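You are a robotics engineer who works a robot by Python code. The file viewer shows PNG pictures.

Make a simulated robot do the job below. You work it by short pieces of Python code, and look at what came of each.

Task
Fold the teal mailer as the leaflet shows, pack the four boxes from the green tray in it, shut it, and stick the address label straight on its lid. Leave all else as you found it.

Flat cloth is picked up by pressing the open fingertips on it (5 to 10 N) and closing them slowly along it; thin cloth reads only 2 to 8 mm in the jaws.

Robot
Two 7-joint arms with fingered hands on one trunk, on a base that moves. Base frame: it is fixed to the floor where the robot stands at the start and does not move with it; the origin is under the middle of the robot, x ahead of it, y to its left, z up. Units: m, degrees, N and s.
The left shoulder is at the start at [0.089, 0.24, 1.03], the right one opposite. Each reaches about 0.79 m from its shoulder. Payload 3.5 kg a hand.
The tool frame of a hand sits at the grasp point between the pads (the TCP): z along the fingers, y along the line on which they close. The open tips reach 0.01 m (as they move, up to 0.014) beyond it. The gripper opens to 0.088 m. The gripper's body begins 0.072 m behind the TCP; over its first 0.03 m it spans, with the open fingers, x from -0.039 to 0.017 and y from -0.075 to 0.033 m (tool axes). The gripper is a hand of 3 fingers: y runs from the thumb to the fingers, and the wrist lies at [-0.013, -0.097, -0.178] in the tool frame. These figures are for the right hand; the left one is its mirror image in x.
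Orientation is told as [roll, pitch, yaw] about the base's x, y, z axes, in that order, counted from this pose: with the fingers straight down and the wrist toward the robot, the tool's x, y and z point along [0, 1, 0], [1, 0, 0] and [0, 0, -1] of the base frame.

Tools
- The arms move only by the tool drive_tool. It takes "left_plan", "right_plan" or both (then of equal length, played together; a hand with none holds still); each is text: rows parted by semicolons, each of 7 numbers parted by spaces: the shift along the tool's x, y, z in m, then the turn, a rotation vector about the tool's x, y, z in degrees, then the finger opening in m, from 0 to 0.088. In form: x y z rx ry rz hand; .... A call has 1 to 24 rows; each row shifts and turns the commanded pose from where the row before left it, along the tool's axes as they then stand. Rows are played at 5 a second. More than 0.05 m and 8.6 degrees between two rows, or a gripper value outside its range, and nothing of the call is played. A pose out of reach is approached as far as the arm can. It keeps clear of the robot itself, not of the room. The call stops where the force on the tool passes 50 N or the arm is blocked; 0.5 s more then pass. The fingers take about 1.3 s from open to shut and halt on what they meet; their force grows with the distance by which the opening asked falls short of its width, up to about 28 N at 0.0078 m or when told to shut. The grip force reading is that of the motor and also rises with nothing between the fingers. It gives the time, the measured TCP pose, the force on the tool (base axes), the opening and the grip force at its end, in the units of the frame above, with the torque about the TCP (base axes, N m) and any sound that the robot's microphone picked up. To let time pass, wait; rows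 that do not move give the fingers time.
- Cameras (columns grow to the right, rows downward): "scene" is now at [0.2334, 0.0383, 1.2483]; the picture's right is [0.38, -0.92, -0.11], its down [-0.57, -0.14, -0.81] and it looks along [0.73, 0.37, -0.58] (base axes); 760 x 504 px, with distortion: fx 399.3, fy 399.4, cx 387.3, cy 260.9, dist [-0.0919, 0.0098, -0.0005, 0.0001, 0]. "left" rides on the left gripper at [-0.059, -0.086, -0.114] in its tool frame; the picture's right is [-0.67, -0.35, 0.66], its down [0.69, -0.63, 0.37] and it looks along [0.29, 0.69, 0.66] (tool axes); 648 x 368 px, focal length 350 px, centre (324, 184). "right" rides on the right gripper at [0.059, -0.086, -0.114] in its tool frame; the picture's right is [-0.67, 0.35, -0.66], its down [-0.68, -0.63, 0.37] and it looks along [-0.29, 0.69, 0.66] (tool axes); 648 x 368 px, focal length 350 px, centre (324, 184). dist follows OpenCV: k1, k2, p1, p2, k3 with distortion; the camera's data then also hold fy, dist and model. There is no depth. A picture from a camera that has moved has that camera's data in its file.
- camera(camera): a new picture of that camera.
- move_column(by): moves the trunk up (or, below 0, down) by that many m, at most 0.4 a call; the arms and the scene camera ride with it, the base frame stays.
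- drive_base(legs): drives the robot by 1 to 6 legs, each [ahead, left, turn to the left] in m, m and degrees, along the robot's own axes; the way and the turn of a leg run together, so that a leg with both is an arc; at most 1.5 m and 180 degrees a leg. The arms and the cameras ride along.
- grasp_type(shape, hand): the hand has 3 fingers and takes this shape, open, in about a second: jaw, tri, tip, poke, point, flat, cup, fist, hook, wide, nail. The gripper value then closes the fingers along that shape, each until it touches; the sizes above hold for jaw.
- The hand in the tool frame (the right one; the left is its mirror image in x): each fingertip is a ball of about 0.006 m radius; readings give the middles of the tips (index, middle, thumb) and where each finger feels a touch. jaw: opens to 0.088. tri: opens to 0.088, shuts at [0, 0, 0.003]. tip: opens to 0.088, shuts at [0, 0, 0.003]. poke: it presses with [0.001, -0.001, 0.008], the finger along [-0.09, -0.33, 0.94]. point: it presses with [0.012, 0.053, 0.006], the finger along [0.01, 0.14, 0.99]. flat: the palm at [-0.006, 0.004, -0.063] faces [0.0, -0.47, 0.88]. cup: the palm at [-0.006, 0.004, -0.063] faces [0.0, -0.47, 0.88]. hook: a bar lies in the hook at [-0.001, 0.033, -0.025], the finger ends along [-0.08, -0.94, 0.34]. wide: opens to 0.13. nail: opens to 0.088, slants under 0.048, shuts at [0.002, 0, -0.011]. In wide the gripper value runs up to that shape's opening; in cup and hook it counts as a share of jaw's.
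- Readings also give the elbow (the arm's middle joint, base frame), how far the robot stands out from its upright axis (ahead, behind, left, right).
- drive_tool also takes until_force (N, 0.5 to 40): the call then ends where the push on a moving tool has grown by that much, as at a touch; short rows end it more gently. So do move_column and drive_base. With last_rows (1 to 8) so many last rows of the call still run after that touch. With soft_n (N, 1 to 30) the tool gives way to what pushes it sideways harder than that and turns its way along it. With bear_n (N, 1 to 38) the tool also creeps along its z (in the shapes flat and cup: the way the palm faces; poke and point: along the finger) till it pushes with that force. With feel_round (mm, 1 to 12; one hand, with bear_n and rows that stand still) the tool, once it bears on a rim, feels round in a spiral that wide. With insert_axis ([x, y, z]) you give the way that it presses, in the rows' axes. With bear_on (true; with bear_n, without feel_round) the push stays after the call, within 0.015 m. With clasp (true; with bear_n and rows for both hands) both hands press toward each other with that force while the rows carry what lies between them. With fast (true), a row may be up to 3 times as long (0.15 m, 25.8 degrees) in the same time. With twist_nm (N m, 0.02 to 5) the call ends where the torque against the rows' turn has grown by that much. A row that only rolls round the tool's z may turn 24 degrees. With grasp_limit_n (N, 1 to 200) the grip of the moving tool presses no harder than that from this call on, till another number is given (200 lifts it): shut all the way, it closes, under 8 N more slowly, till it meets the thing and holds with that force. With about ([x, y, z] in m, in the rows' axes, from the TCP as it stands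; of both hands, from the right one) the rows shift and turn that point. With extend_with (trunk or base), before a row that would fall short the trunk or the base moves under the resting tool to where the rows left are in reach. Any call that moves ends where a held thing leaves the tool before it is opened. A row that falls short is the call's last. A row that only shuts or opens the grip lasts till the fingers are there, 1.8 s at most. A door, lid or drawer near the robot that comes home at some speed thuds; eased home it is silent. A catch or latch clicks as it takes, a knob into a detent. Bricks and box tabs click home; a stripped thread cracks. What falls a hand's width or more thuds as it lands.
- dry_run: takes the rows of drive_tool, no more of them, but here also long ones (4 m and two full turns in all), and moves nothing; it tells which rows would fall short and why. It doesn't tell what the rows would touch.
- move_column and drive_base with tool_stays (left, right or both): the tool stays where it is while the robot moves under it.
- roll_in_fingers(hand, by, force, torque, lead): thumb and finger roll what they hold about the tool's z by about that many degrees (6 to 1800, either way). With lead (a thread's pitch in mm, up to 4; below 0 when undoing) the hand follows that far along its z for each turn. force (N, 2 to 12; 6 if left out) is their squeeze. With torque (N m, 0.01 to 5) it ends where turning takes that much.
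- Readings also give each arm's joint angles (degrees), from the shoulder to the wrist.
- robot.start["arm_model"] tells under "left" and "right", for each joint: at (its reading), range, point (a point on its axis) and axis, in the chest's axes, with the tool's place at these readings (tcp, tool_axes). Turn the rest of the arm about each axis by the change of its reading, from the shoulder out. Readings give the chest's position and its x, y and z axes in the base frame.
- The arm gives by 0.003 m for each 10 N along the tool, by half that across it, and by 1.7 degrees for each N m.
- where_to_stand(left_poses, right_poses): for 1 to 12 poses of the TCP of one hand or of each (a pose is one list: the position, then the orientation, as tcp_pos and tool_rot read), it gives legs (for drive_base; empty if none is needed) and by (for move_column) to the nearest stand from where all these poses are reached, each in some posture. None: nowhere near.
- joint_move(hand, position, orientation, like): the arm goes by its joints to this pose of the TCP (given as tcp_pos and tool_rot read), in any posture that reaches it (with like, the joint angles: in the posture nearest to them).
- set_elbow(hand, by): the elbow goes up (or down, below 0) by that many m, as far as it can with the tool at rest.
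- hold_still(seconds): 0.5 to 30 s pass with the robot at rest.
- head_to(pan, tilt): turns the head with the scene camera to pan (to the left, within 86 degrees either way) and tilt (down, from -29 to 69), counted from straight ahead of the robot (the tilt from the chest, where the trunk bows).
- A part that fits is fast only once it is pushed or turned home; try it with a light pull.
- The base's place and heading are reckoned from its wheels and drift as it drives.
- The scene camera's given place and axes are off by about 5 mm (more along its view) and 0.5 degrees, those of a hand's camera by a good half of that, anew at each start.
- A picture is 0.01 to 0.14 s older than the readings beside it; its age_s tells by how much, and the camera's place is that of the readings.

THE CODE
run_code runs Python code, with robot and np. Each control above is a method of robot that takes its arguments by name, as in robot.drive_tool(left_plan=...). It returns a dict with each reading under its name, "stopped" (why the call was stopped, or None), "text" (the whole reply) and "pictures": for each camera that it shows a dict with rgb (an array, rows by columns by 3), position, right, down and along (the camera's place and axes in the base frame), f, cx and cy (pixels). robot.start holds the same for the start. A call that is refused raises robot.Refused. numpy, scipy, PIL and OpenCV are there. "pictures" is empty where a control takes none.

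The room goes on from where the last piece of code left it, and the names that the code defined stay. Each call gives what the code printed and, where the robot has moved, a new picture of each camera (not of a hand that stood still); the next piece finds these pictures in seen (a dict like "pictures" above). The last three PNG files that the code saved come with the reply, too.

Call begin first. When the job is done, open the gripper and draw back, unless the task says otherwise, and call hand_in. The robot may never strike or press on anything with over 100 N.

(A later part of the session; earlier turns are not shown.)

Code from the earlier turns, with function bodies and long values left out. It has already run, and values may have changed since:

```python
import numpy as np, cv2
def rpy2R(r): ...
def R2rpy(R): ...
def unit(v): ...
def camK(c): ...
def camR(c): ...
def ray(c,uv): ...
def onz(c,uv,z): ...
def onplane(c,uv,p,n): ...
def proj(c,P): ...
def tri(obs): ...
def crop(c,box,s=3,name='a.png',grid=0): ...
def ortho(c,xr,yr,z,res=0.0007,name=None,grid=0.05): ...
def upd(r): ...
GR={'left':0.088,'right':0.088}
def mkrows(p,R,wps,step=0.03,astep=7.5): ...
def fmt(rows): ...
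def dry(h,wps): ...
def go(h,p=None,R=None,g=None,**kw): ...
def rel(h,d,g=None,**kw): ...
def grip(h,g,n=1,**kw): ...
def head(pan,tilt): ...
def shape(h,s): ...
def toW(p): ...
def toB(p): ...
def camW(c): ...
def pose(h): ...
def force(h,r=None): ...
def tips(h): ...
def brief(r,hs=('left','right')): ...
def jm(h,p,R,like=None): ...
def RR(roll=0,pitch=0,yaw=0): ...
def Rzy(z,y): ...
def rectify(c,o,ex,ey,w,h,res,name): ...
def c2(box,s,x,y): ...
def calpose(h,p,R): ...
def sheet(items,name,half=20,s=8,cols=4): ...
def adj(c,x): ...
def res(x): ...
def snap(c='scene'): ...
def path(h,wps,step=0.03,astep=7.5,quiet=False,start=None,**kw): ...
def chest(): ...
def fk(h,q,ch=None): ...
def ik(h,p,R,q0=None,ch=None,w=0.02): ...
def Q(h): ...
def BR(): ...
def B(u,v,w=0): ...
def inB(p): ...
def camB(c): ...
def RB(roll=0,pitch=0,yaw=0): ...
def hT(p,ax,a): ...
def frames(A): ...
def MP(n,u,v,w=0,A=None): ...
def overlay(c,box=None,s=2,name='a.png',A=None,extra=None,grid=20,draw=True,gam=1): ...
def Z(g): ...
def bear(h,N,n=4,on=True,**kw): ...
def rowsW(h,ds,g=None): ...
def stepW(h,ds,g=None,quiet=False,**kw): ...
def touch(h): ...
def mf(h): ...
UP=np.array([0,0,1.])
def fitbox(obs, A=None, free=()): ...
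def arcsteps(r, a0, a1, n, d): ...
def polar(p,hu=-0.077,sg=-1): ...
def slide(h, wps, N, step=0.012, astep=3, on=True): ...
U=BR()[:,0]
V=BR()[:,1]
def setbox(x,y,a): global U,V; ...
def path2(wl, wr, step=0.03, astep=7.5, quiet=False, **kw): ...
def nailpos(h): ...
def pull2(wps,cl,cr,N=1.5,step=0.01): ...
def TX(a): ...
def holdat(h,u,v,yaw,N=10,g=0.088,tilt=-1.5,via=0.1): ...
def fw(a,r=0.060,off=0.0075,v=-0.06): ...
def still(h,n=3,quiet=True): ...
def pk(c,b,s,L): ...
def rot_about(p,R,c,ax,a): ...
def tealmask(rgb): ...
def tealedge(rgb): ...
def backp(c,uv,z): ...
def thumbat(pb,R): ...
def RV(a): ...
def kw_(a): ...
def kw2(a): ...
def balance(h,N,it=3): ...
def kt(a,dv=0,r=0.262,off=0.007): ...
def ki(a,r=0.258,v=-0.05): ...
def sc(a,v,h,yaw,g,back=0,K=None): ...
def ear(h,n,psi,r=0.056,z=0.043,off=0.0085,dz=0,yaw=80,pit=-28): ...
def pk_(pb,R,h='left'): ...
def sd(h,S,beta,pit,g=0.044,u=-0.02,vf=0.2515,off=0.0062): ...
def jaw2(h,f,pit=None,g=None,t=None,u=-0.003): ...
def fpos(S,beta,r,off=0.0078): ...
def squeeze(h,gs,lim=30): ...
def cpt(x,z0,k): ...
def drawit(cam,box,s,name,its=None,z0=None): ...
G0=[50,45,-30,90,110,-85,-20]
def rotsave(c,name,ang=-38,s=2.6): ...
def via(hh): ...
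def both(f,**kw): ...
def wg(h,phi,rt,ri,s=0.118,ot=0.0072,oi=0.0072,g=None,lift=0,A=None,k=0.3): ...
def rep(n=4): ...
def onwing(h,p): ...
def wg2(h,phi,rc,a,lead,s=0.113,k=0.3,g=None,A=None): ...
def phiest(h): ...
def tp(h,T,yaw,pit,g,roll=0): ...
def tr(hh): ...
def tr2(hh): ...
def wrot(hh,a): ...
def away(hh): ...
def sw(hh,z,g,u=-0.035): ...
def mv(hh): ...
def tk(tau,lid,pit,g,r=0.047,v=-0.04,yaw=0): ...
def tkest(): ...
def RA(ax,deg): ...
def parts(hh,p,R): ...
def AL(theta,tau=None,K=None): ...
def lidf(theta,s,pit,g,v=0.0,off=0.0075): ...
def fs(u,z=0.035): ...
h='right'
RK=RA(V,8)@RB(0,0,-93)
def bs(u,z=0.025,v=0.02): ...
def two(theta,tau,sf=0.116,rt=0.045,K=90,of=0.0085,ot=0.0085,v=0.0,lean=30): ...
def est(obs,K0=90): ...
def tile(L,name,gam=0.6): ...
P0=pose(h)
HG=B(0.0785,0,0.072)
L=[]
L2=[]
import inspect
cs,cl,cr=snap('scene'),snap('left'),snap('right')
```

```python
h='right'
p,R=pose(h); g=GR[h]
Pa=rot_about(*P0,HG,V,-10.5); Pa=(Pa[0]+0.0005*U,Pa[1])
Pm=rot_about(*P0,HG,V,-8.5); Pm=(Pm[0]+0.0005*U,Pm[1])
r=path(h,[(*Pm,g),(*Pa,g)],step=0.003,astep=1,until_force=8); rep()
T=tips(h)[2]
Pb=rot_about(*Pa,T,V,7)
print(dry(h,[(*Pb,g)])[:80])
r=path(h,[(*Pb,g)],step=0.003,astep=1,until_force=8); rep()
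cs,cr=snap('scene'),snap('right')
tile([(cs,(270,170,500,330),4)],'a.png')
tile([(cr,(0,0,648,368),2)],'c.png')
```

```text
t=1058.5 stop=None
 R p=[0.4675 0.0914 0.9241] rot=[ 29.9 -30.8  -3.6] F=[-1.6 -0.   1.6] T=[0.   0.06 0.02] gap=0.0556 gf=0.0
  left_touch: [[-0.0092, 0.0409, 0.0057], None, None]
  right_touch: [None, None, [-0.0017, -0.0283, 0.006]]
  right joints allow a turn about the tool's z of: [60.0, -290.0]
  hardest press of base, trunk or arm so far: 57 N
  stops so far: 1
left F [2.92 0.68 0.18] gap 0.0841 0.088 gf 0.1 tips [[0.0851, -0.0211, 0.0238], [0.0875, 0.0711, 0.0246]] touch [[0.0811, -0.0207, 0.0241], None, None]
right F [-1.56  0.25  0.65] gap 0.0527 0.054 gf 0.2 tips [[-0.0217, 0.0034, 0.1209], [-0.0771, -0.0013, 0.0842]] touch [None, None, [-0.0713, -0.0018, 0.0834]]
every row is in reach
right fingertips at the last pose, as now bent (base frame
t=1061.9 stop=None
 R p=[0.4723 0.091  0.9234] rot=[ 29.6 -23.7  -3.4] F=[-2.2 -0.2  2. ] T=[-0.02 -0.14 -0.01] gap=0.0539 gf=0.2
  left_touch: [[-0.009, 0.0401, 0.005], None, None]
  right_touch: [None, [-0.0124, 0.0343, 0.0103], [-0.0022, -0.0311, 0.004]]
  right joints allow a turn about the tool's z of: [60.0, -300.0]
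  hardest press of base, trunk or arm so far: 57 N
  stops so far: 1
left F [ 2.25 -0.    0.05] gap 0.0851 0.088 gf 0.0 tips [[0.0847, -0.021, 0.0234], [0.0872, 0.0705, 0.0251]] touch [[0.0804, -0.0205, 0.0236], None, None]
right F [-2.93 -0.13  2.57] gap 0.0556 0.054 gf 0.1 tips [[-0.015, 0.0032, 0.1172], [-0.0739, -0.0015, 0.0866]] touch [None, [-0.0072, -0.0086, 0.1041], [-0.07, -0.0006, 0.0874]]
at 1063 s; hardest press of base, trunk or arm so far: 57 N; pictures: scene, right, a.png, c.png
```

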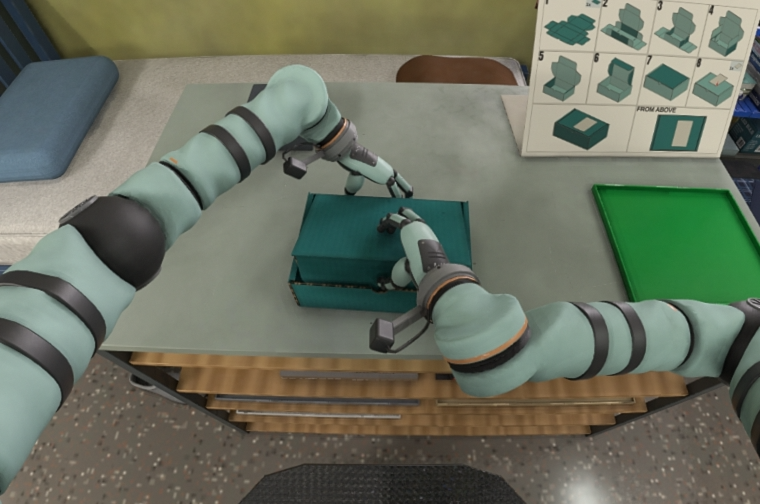

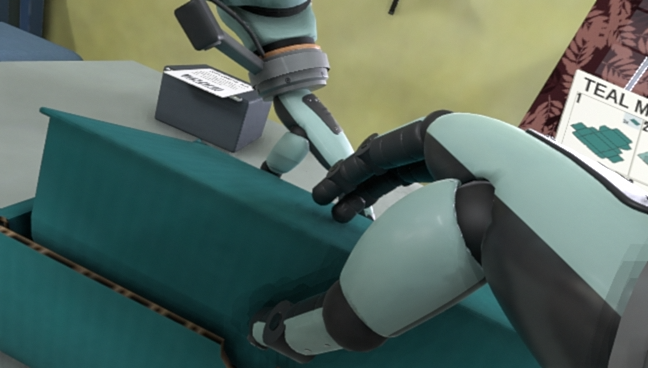

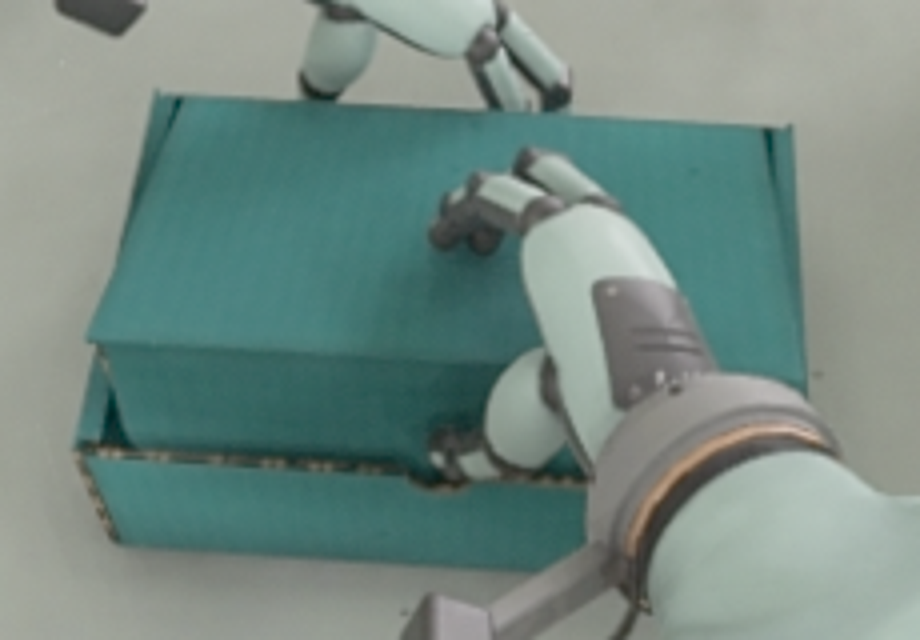

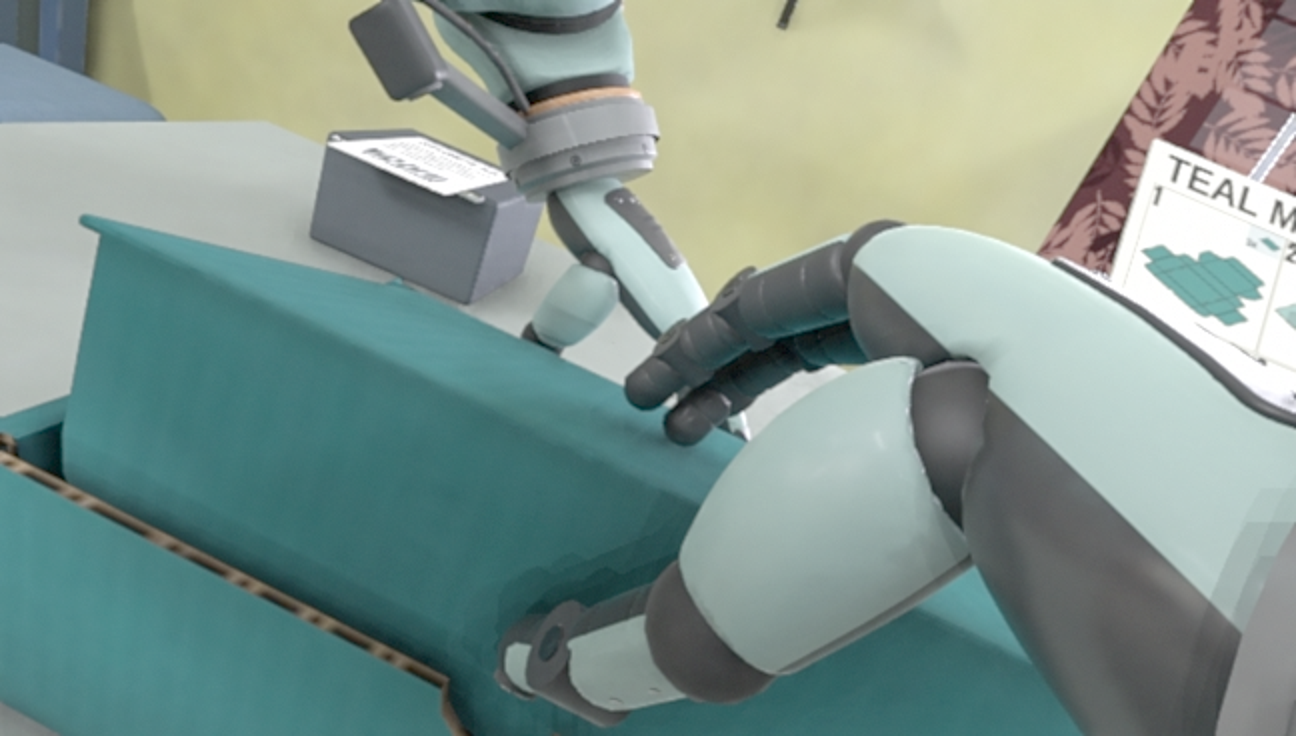

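```python
M=tips(h)[1]; print(inB(M))
def piv(a,du,dz):
    p,R=rot_about(*Pb,M,V,a); return (p+du*U+dz*UP,R,g)
w=[piv(3,-0.001,-0.003),piv(10,-0.007,-0.005)]
print(dry(h,w+[piv(30,-0.03,-0.012)])[:80], parts(h,*piv(30,-0.03,-0.03)[:2]))
r=path(h,w,step=0.003,astep=1.5,until_force=8,quiet=True); rep()
cs,cr=snap('scene'),snap('right')
tile([(cs,(270,170,500,330),4)],'a.png')
tile([(cr,(0,0,648,368),2)],'c.png')
```

```text
[-0.0107 -0.0091  0.1106]
every row is in reach
right fingertips at the last pose, as now bent (base frame {'tcp': array([-0.076, -0.002,  0.089]), 'wrist': array([-0.159, -0.101,  0.246]), 'cam': array([-0.149, -0.007,  0.225])}
left F [0.01 0.01 0.07] gap 0.0867 0.088 gf 0.1 tips [[0.0843, -0.0248, 0.0252], [0.087, 0.0705, 0.0248]] touch []
right F [-0.26  0.13  0.28] gap 0.0528 0.054 gf 0.1 tips [[-0.0239, 0.0048, 0.1093], [-0.0872, 0.0001, 0.0908]] touch []
at 1067 s; hardest press of base, trunk or arm so far: 57 N; pictures: scene, right, a.png, c.png
```

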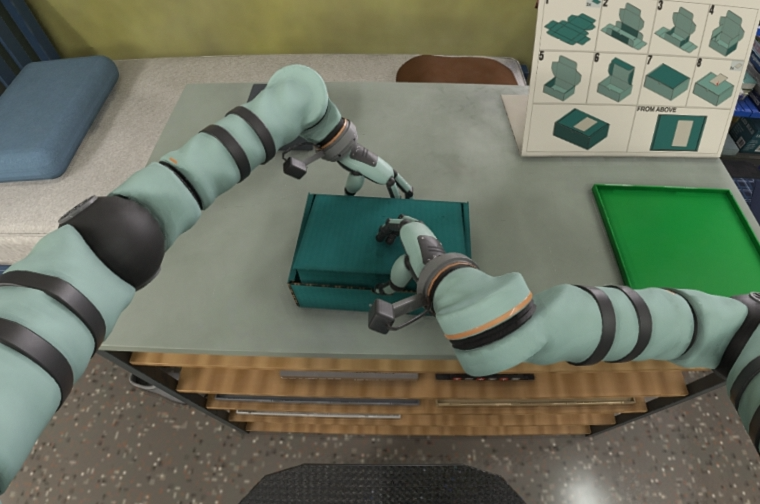

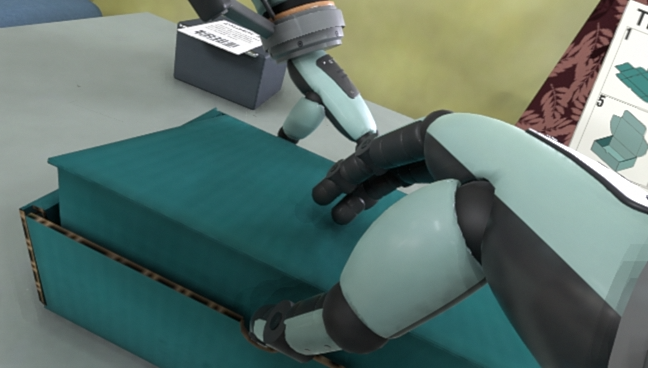

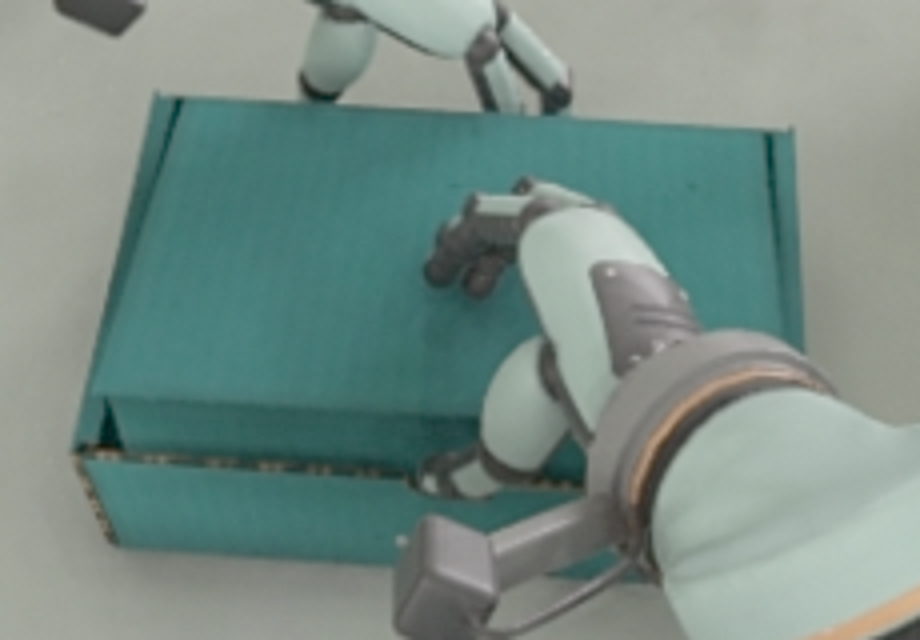

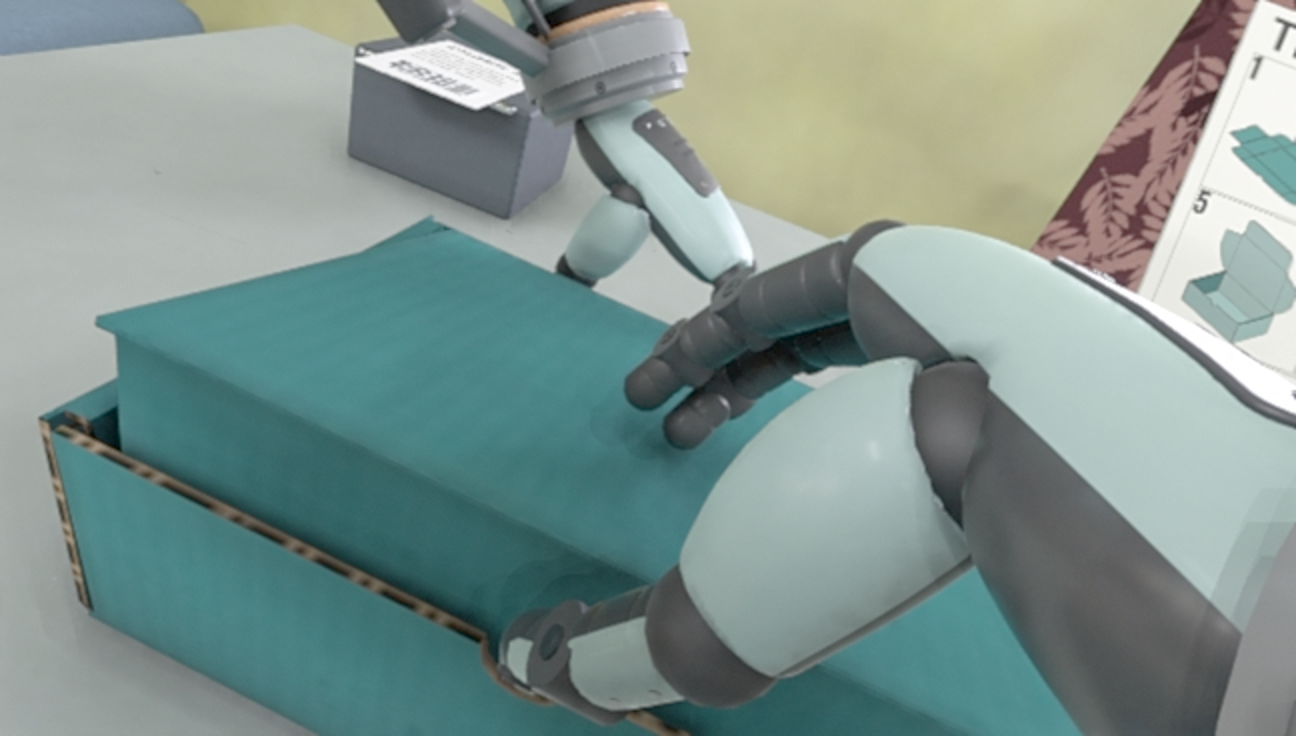

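```python
p,R=pose(h)
r=path(h,[(p+0.04*UP,R,0.054)],quiet=True)
Rp=RB(15,-5,0)
w=[(B(-0.052,0,0.125),Rp,0.0)]
print(dry(h,w+[(B(-0.055,0,0.08),Rp,0.0)])[:60],parts(h,B(-0.055,0,0.08),Rp))
r=path(h,w,step=0.01,astep=4,quiet=True); still(h,3); rep()
r=path(h,[(B(-0.056,0,0.092),Rp,0.0)],step=0.004,until_force=10,quiet=True); print(r['stopped']); rep()
cs,cr=snap('scene'),snap('right')
tile([(cs,(270,170,500,330),4)],'a.png')
tile([(cr,(0,0,648,368),2)],'c.png')
```

```text
every row is in reach
right fingertips at the last pose, as  {'tcp': array([-0.055,  0.   ,  0.08 ]), 'wrist': array([-0.168, -0.06 ,  0.238]), 'cam': array([-0.154,  0.026,  0.196])}
left F [ 0.32  0.11 -0.03] gap 0.0867 0.088 gf 0.0 tips [[0.0843, -0.0247, 0.0252], [0.0869, 0.0706, 0.0248]] touch []
right F [-0.2  -0.04  0.04] gap 0.0 0.0 gf 28.3 tips [[-0.0514, 0.004, 0.1246], [-0.0492, -0.0022, 0.1259]] touch []
None
left F [ 0.03 -0.15  0.09] gap 0.0867 0.088 gf 0.1 tips [[0.0843, -0.0247, 0.0252], [0.0869, 0.0706, 0.0248]] touch []
right F [0.48 0.28 1.02] gap 0.0 0.0 gf 27.6 tips [[-0.0578, 0.0051, 0.0912], [-0.0557, -0.0011, 0.0925]] touch []
at 1074 s; hardest press of base, trunk or arm so far: 57 N; pictures: scene, right, a.png, c.png
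```

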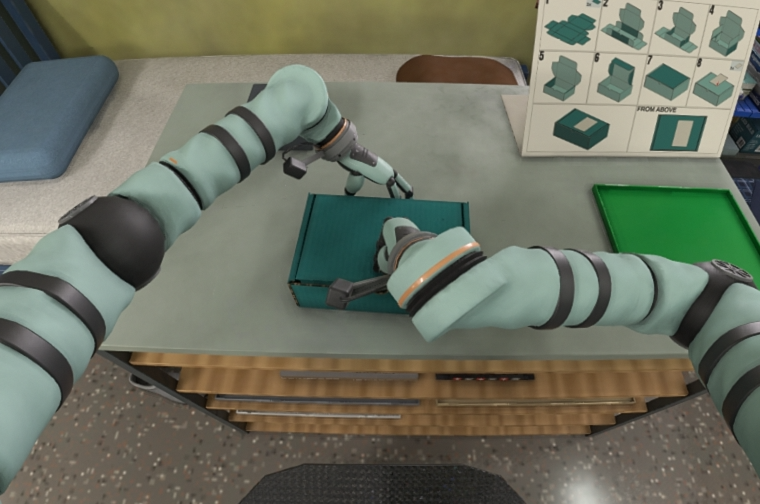

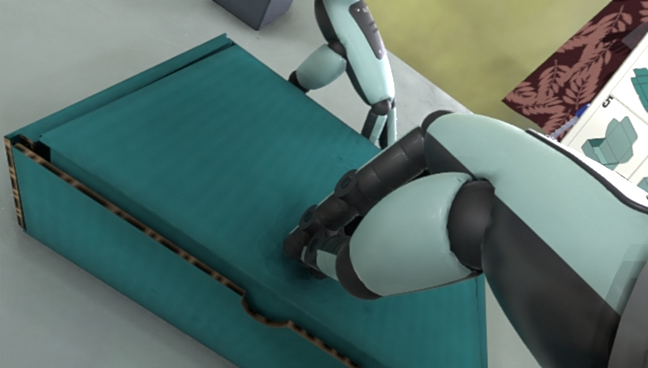

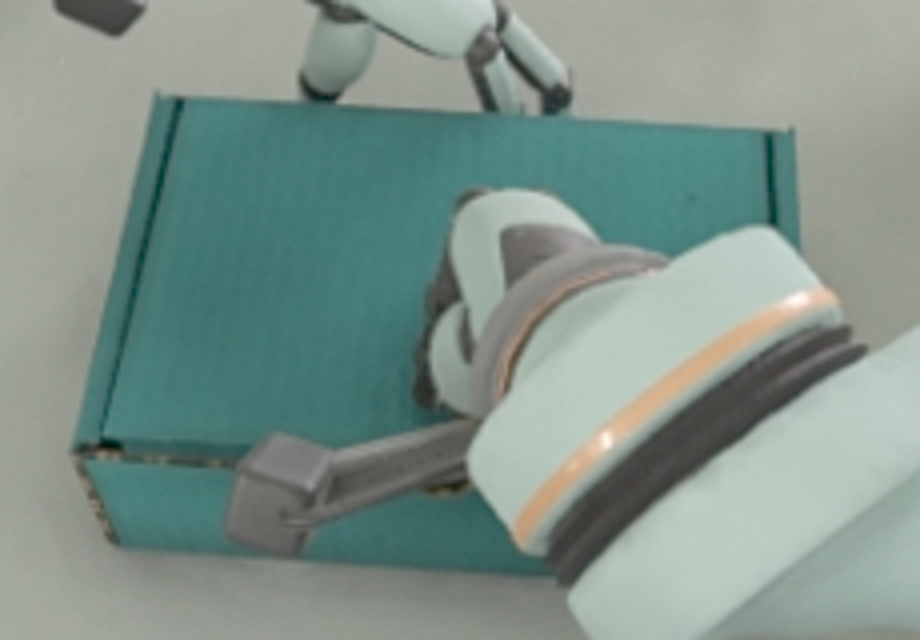

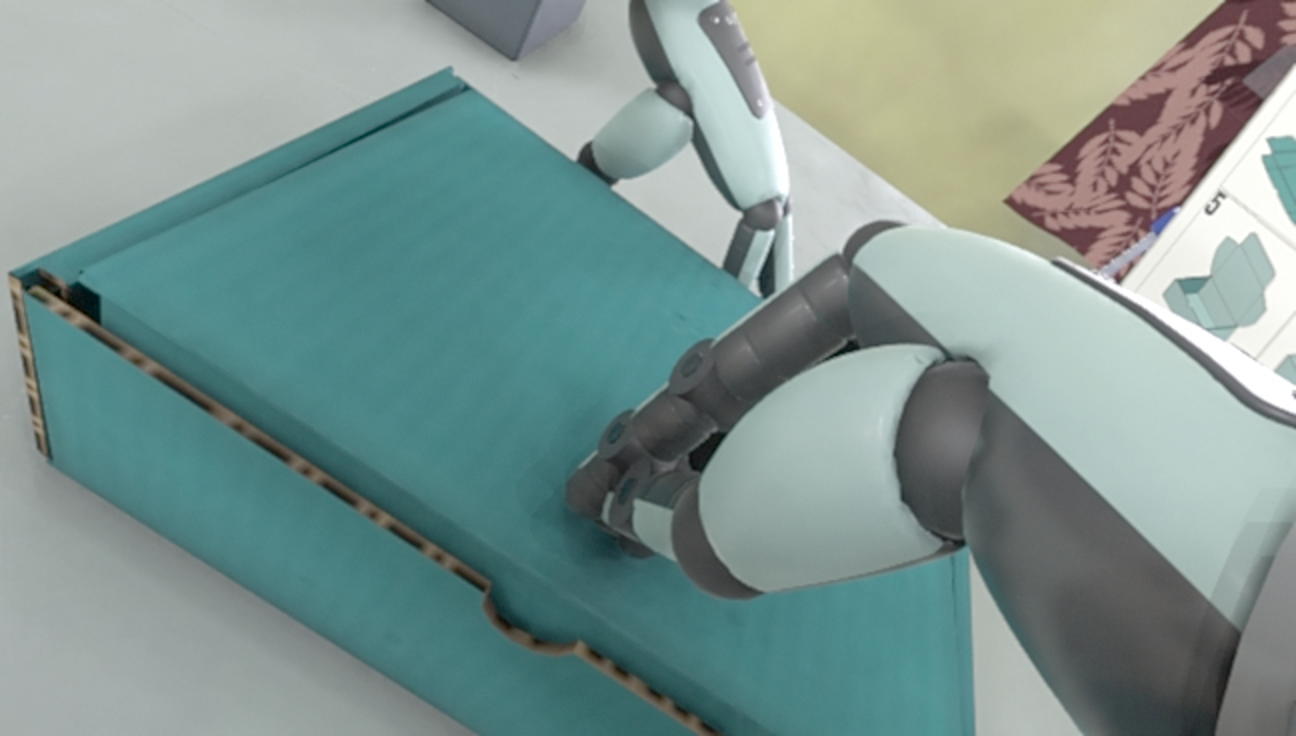

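```python
for z in [0.087,0.083,0.080,0.078,0.076]:
    r=path(h,[(B(-0.057,0,z),Rp,0.0)],step=0.002,until_force=7,quiet=True)
    st=r['stopped']; rr=still(h,3)
    print(z,st,inB(pose(h)[0]).round(4),[inB(t)[2].round(4) for t in tips(h)],np.round(mf(h),2), r.get('sound'), [l for l in r['text'].split('\n') if 'sound' in l or 'click' in l])
    if mf(h)[2]>6: break
cs,cr=snap('scene'),snap('right')
tile([(cs,(270,170,500,330),4)],'a.png')
tile([(cr,(0,0,648,368),2)],'c.png')
```

```text
0.087 None [-0.0573  0.0013  0.0872] [np.float64(0.0858), np.float64(0.0825), np.float64(0.0871)] [-0.47 -0.12  0.93] None []
0.083 None [-0.0582  0.0003  0.0825] [np.float64(0.0811), np.float64(0.0778), np.float64(0.0824)] [-0.13  0.7   0.69] None []
0.08 None [-0.0559 -0.0009  0.0796] [np.float64(0.0782), np.float64(0.0752), np.float64(0.0795)] [-0.71  0.63  1.89] None []
0.078 None [-0.0561 -0.0007  0.0793] [np.float64(0.0778), np.float64(0.0768), np.float64(0.0792)] [ 1.78 -0.48  6.45] None []
at 1080 s; hardest press of base, trunk or arm so far: 57 N; pictures: scene, right, a.png, c.png
```

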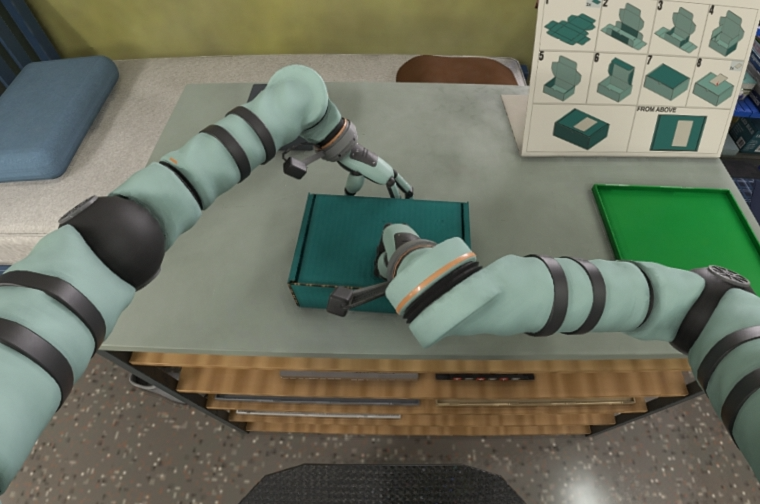

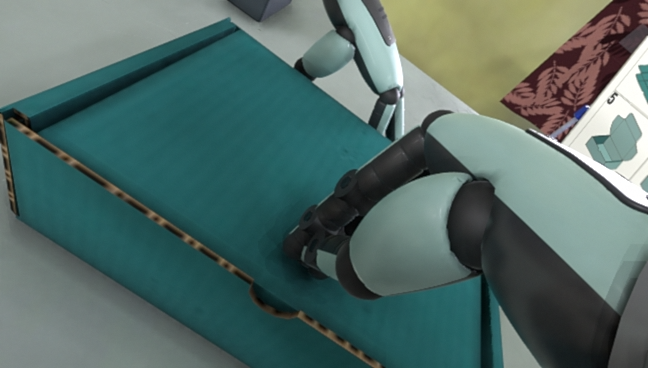

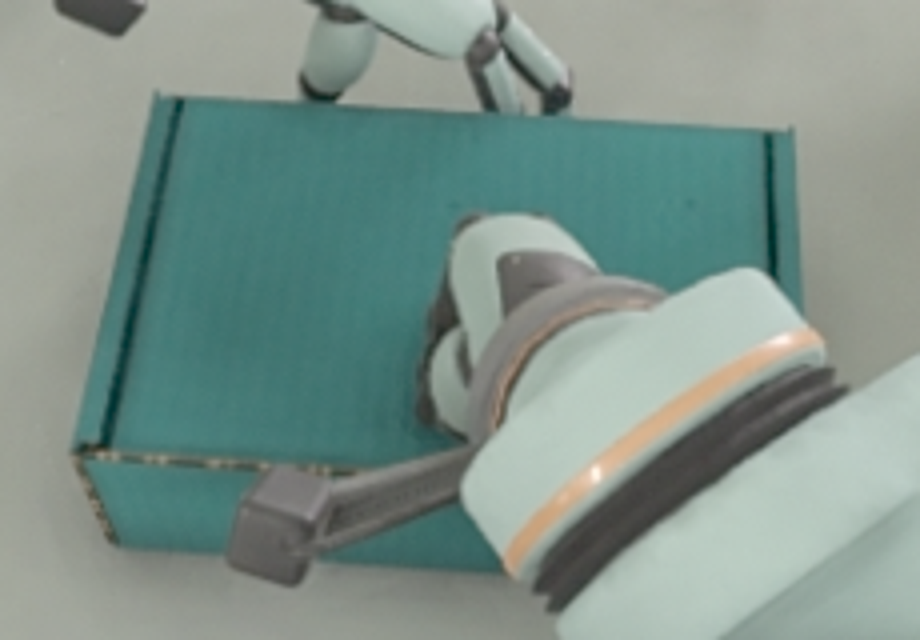

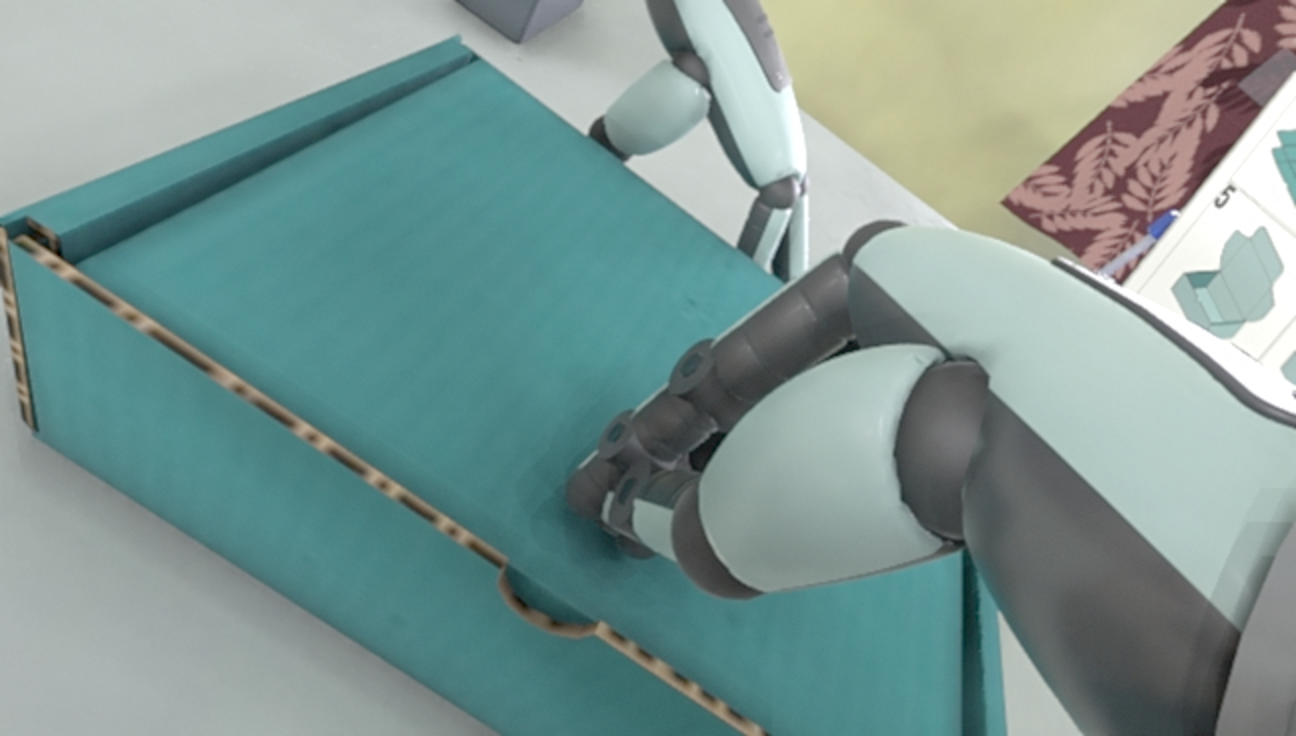

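```python
r=path(h,[(B(-0.057,0,0.095),Rp,0.0)],step=0.004,quiet=True); still(h,5)
cr=snap('right'); tile([(cr,(0,0,648,368),2)],'c.png')
r=path(h,[(B(-0.06,0,0.14),Rp,0.0),(B(-0.08,-0.2,0.2),RB(10,-5,0),0.05)],quiet=True)
r=path('left',[bs(0.105),bs(0.11,0.07),(B(0.115,0.12,0.11),RK,0.088)],step=0.015,until_force=10,quiet=True); print(r['stopped']); rep()
cs=snap('scene'); tile([(cs,(270,170,500,330),5)],'a.png')
```

```text
None
left F [ 0.01 -0.18 -0.2 ] gap 0.0867 0.088 gf 0.0 tips [[0.1098, 0.0738, 0.1098], [0.1183, 0.1687, 0.1094]] touch []
right F [-0.04 -0.2  -0.21] gap 0.0486 0.05 gf 0.0 tips [[-0.0364, -0.0985, 0.1726], [-0.0992, -0.1042, 0.1646]] touch []
at 1094 s; hardest press of base, trunk or arm so far: 57 N; pictures: scene, right, left, c.png, a.png
```

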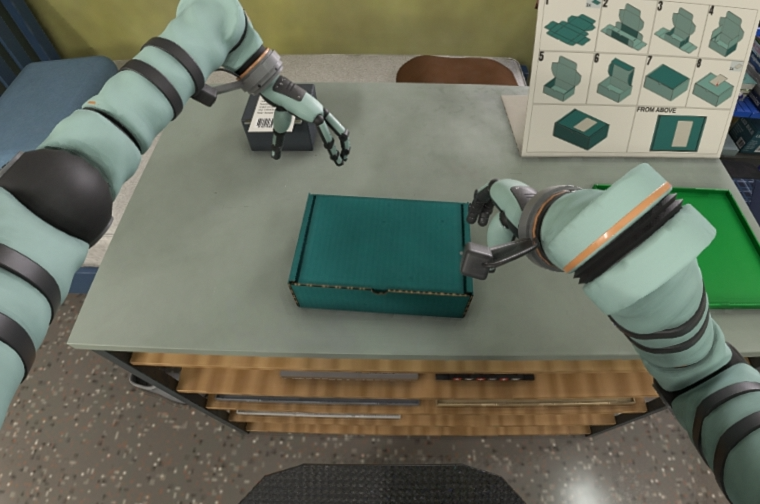

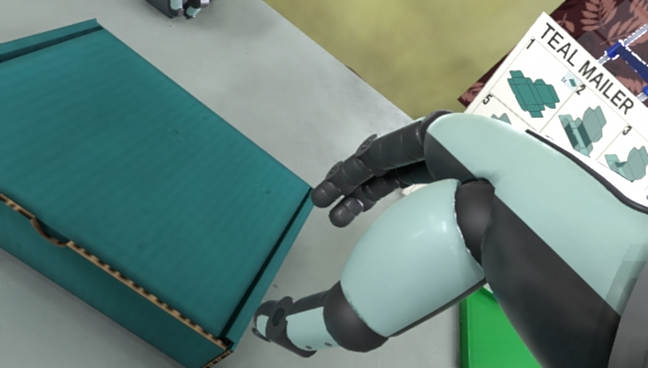

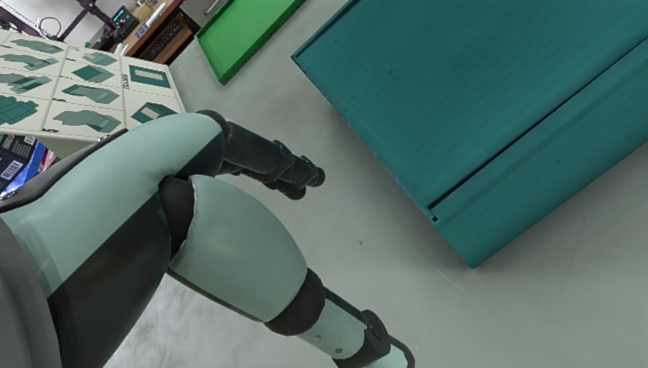

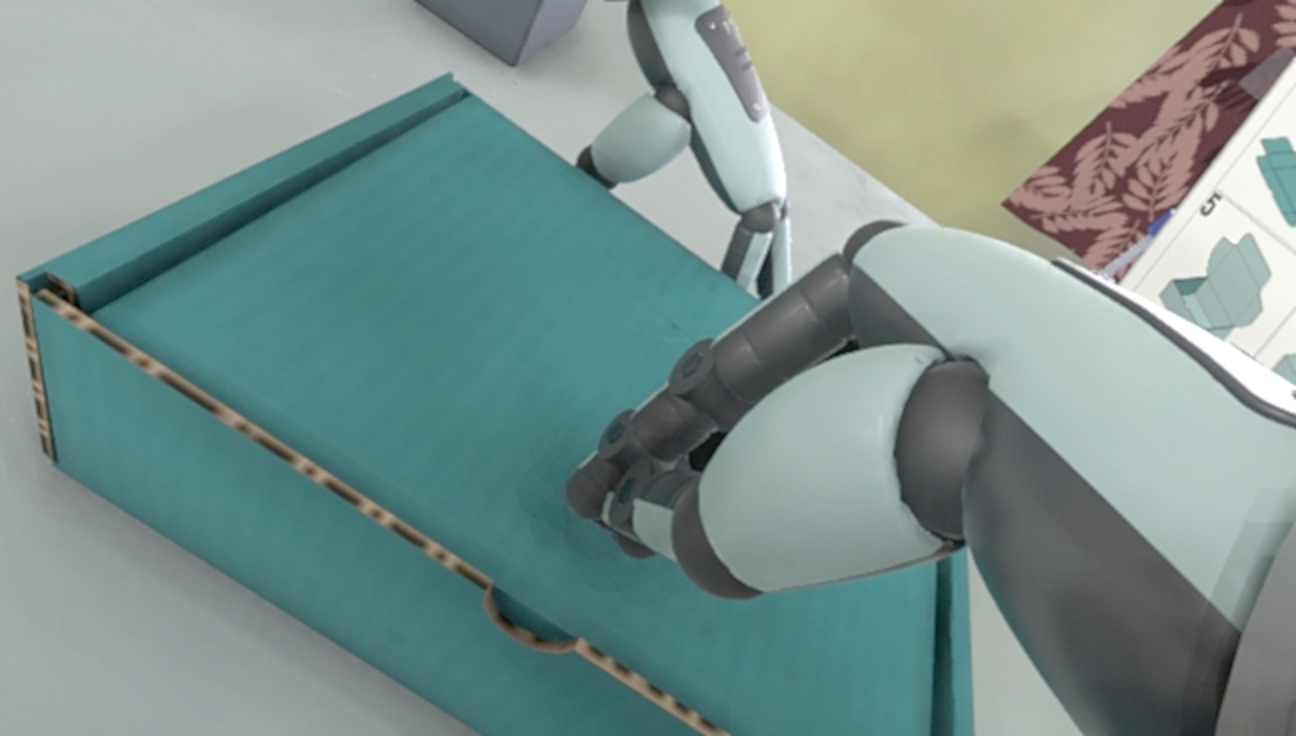

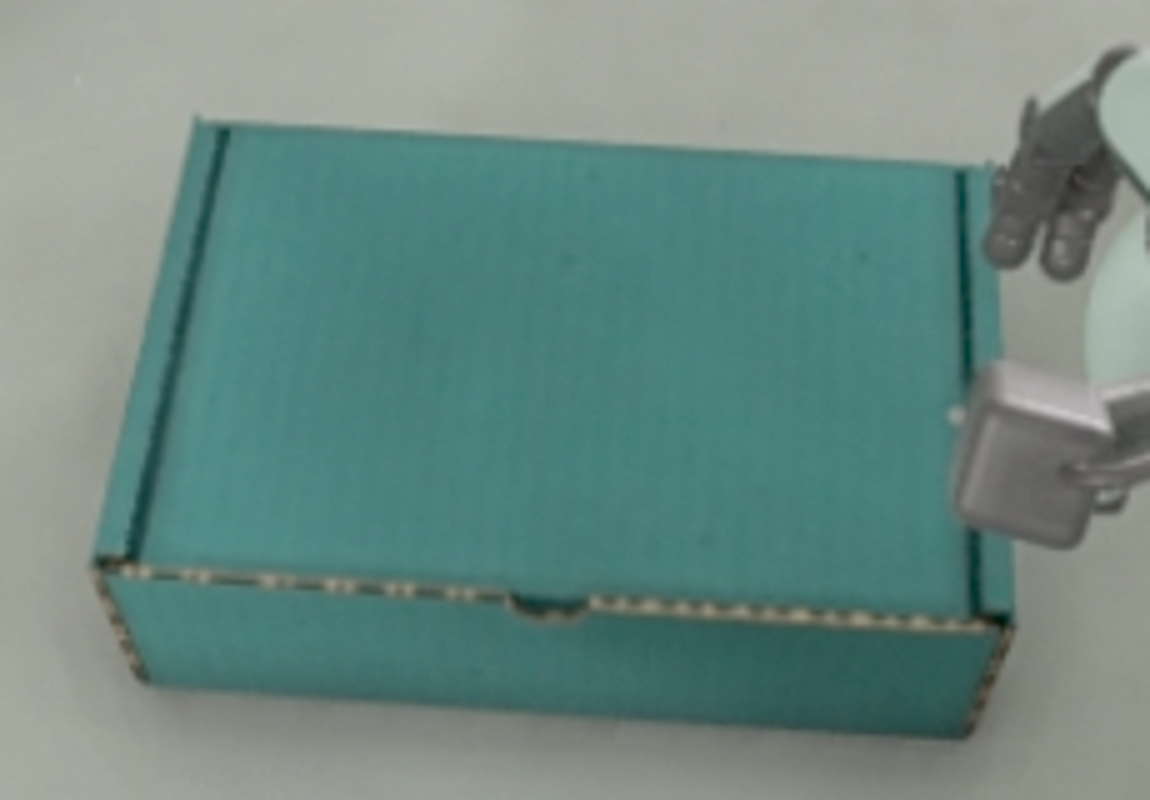

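```python
print(Q('left'),Q('right'),pose('left')[0],pose('right')[0],chest())
Rl=RR(0,-25,0)
w=[(B(0.08,0.2,0.14),RK,0.088)]
print(dry('left',w)[:80])
r=path('left',w,quiet=True)
pl=np.array([0.62,0.33,0.98])
print(ik('left',pl,Rl,G0,None) if False else '')
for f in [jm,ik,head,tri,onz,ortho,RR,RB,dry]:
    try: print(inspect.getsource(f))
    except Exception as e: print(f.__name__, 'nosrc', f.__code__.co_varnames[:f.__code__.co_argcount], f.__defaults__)
print(RR(0,-25,0).round(2), RR(0,25,0).round(2))
```

```text
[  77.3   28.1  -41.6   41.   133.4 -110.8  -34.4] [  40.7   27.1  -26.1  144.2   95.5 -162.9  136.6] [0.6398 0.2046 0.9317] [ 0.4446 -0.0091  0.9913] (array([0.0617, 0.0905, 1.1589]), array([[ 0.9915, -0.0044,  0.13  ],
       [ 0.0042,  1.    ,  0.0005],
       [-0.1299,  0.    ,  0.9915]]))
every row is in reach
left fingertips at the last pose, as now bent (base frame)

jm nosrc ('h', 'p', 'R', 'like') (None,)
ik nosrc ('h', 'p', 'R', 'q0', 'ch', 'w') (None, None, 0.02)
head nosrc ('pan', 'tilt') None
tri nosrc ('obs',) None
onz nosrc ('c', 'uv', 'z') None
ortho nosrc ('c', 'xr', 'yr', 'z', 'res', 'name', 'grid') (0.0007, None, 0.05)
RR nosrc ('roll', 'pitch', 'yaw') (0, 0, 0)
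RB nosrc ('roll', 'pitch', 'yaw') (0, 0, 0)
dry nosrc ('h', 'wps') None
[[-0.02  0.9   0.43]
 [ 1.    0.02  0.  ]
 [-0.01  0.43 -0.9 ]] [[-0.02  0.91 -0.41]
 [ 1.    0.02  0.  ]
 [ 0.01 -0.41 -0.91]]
at 1095 s; hardest press of base, trunk or arm so far: 57 N; pictures: scene, left
```

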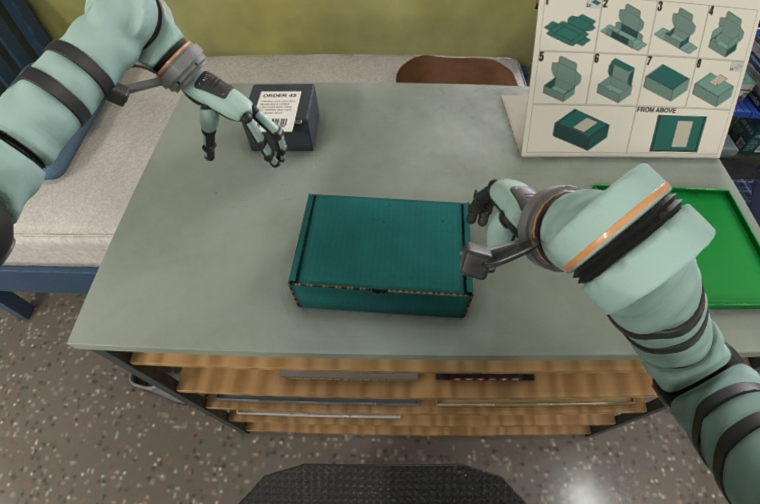

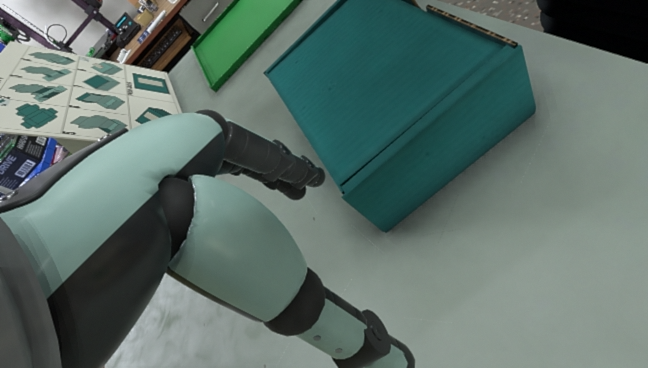

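```python
def RF(pit=0,yaw=0,roll=0):
    # flipped hand: z forward (pit = degrees below horizontal), y down
    R=np.column_stack([[0,-1,0],[0,0,-1],[1,0,0]]).astype(float)
    return RA([0,0,1],yaw)@RA([0,1,0],pit)@RA([1,0,0],roll)@R
for pit in [0,15,30]:
  for p in [(0.66,0.29,0.93),(0.76,0.29,0.90),(0.46,0.07,0.915),(0.62,0.29,0.90)]:
    for q0 in [Q('left'),G0,[50,30,-30,90,-60,-60,0]]:
        try:
            o=ik('left',np.array(p),RF(pit),np.array(q0,float))
            print(pit,p,[np.round(x,3) if np.ndim(x)==0 else np.round(x,0) for x in o])
        except Exception as e: print(e)
```

```text
0 (0.66, 0.29, 0.93) [array([ 62.,  55., -68., 107.,  40., -76., -78.]), np.float64(0.0), np.float64(0.0), array([0., 1., 1.])]
0 (0.66, 0.29, 0.93) [array([ 59.,  54., -63., 107.,  39., -77., -81.]), np.float64(0.0), np.float64(0.0), array([0., 1., 1.])]
0 (0.66, 0.29, 0.93) [array([ 62.,  55., -67., 107.,  40., -76., -78.]), np.float64(0.0), np.float64(0.0), array([0., 1., 1.])]
0 (0.76, 0.29, 0.9) [array([ 70.,  44., -75.,  76.,  39., -54., -90.]), np.float64(0.0), np.float64(0.0), array([0., 0., 1.])]
0 (0.76, 0.29, 0.9) [array([ 68.,  43., -70.,  76.,  38., -56., -93.]), np.float64(0.0), np.float64(0.0), array([0., 0., 1.])]
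0 (0.76, 0.29, 0.9) [array([ 67.,  42., -69.,  76.,  38., -56., -94.]), np.float64(0.0), np.float64(0.0), array([0., 0., 1.])]
0 (0.46, 0.07, 0.915) [array([  76.,   16.,  -91.,  118.,   69., -140.,  -13.]), np.float64(0.0), np.float64(0.0), array([0., 0., 1.])]
0 (0.46, 0.07, 0.915) [array([  67.,   16.,  -84.,  118.,   64., -144.,  -20.]), np.float64(0.0), np.float64(0.0), array([0., 0., 1.])]
0 (0.46, 0.07, 0.915) [array([  26.,    0.,  -58.,  117.,   10., -123.,  -83.]), np.float64(0.0), np.float64(0.0), array([0., 0., 1.])]
0 (0.62, 0.29, 0.9) [array([ 59.,  57., -72., 113.,  34., -79., -70.]), np.float64(0.0), np.float64(0.0), array([0., 1., 1.])]
0 (0.62, 0.29, 0.9) [array([ 54.,  55., -66., 113.,  34., -80., -74.]), np.float64(0.0), np.float64(0.0), array([0., 1., 1.])]
0 (0.62, 0.29, 0.9) [array([ 56.,  56., -69., 113.,  34., -79., -72.]), np.float64(0.0), np.float64(0.0), array([0., 1., 1.])]
15 (0.66, 0.29, 0.93) [array([ 62.,  52., -58., 103.,  64., -85., -91.]), np.float64(0.0), np.float64(0.0), array([0., 1., 1.])]
15 (0.66, 0.29, 0.93) [array([ 60.,  51., -55., 102.,  64., -87., -92.]), np.float64(0.0), np.float64(0.0), array([0., 1., 1.])]
15 (0.66, 0.29, 0.93) [array([ 59.,  51., -54., 102.,  64., -88., -92.]), np.float64(0.0), np.float64(0.0), array([0., 1., 1.])]
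15 (0.76, 0.29, 0.9) [array([  72.,   41.,  -67.,   70.,   65.,  -65., -109.]), np.float64(0.0), np.float64(0.0), array([0., 0., 1.])]
15 (0.76, 0.29, 0.9) [array([  69.,   40.,  -61.,   70.,   63.,  -68., -111.]), np.float64(0.0), np.float64(0.0), array([0., 0., 1.])]
15 (0.76, 0.29, 0.9) [array([  59.,   31.,  -37.,   69.,   53.,  -79., -120.]), np.float64(0.0), np.float64(0.0), array([0., 0., 1.])]
15 (0.46, 0.07, 0.915) [array([  74.,   19.,  -79.,  118.,   80., -134.,  -24.]), np.float64(0.0), np.float64(0.0), array([0., 0., 1.])]
15 (0.46, 0.07, 0.915) [array([  74.,   19.,  -79.,  118.,   80., -135.,  -24.]), np.float64(0.0), np.float64(0.0), array([0., 0., 1.])]
15 (0.46, 0.07, 0.915) [array([  22.,  -12.,  -46.,  116.,   22., -136.,  -90.]), np.float64(0.0), np.float64(0.0), array([0., 0., 1.])]
15 (0.62, 0.29, 0.9) [array([ 57.,  54., -60., 110.,  59., -86., -84.]), np.float64(0.0), np.float64(0.0), array([0., 1., 1.])]
15 (0.62, 0.29, 0.9) [array([ 55.,  53., -58., 110.,  59., -87., -86.]), np.float64(0.0), np.float64(0.0), array([0., 1., 1.])]
15 (0.62, 0.29, 0.9) [array([ 59.,  55., -62., 110.,  59., -85., -83.]), np.float64(0.0), np.float64(0.0), array([0., 1., 1.])]
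30 (0.66, 0.29, 0.93) [array([  64.,   47.,  -50.,   93.,   85., -100.,  -97.]), np.float64(0.0), np.float64(0.0), array([0., 0., 1.])]
30 (0.66, 0.29, 0.93) [array([  63.,   46.,  -48.,   93.,   84., -102.,  -97.]), np.float64(0.0), np.float64(0.0), array([0., 0., 1.])]
30 (0.66, 0.29, 0.93) [array([  58.,   41.,  -38.,   93.,   82., -110.,  -98.]), np.float64(0.0), np.float64(0.0), array([0., 0., 1.])]
30 (0.76, 0.29, 0.9) [array([  76.,   35.,  -61.,   55.,   85.,  -80., -121.]), np.float64(0.0), np.float64(0.0), array([0., 0., 1.])]
30 (0.76, 0.29, 0.9) [array([  73.,   33.,  -53.,   55.,   80.,  -84., -122.]), np.float64(0.0), np.float64(0.0), array([0., 0., 1.])]
30 (0.76, 0.29, 0.9) [array([  64.,   16.,  -11.,   54.,   51., -100., -132.]), np.float64(0.0), np.float64(0.0), array([0., 0., 1.])]
30 (0.46, 0.07, 0.915) [array([  73.,   20.,  -70.,  114.,   94., -131.,  -33.]), np.float64(0.0), np.float64(0.0), array([0., 0., 1.])]
30 (0.46, 0.07, 0.915) [array([  76.,   21.,  -73.,  114.,   94., -126.,  -34.]), np.float64(0.0), np.float64(0.0), array([0., 0., 1.])]
30 (0.46, 0.07, 0.915) [array([  85.,   23.,  -80.,  114.,   93., -115.,  -34.]), np.float64(0.0), np.float64(0.0), array([0., 0., 1.])]
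30 (0.62, 0.29, 0.9) [array([ 58.,  50., -51., 102.,  81., -99., -92.]), np.float64(0.0), np.float64(0.0), array([0., 0., 1.])]
30 (0.62, 0.29, 0.9) [array([  58.,   49.,  -50.,  102.,   81., -100.,  -92.]), np.float64(0.0), np.float64(0.0), array([0., 0., 1.])]
30 (0.62, 0.29, 0.9) [array([  56.,   48.,  -48.,  102.,   81., -102.,  -92.]), np.float64(0.0), np.float64(0.0), array([0., 0., 1.])]
at 1095 s; hardest press of base, trunk or arm so far: 57 N; pictures: none, as the robot has not moved
```

```python
L='left'
p,R=pose(L); print(p)
pv=np.array([0.66,0.30,0.98])
w=[(np.array([0.62,0.30,0.99]),R,0.06),(pv,RF(15),0.06)]
print(dry(L,w)[:200])
r=path(L,w,until_force=None) if False else path(L,w,quiet=True)
print(r['stopped'],pose(L),Q(L))
cl,cs=snap('left'),snap('scene')
tile([(cl,(0,0,648,368),2)],'b.png'); tile([(cs,(220,60,340,170),8)],'a.png'); tile([(cs,(620,50,750,160),8)],'c.png')
```

```text
[0.6064 0.287  0.9615]
every row is in reach
left fingertips at the last pose, as now bent (base frame): [[0.589, 0.404, 0.935], [0.593, 0.391, 0.932], [0.612, 0.406, 1.028]]
None (array([0.662 , 0.2996, 0.9794]), array([[-0.0097, -0.2651,  0.9642],
       [-1.    ,  0.0008, -0.0099],
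       [ 0.0018, -0.9642, -0.2651]])) [  56.    48.4  -39.6  105.8   69.5 -100.8  -96.4]
at 1100 s; hardest press of base, trunk or arm so far: 57 N; pictures: scene, left, b.png, a.png, c.png
```

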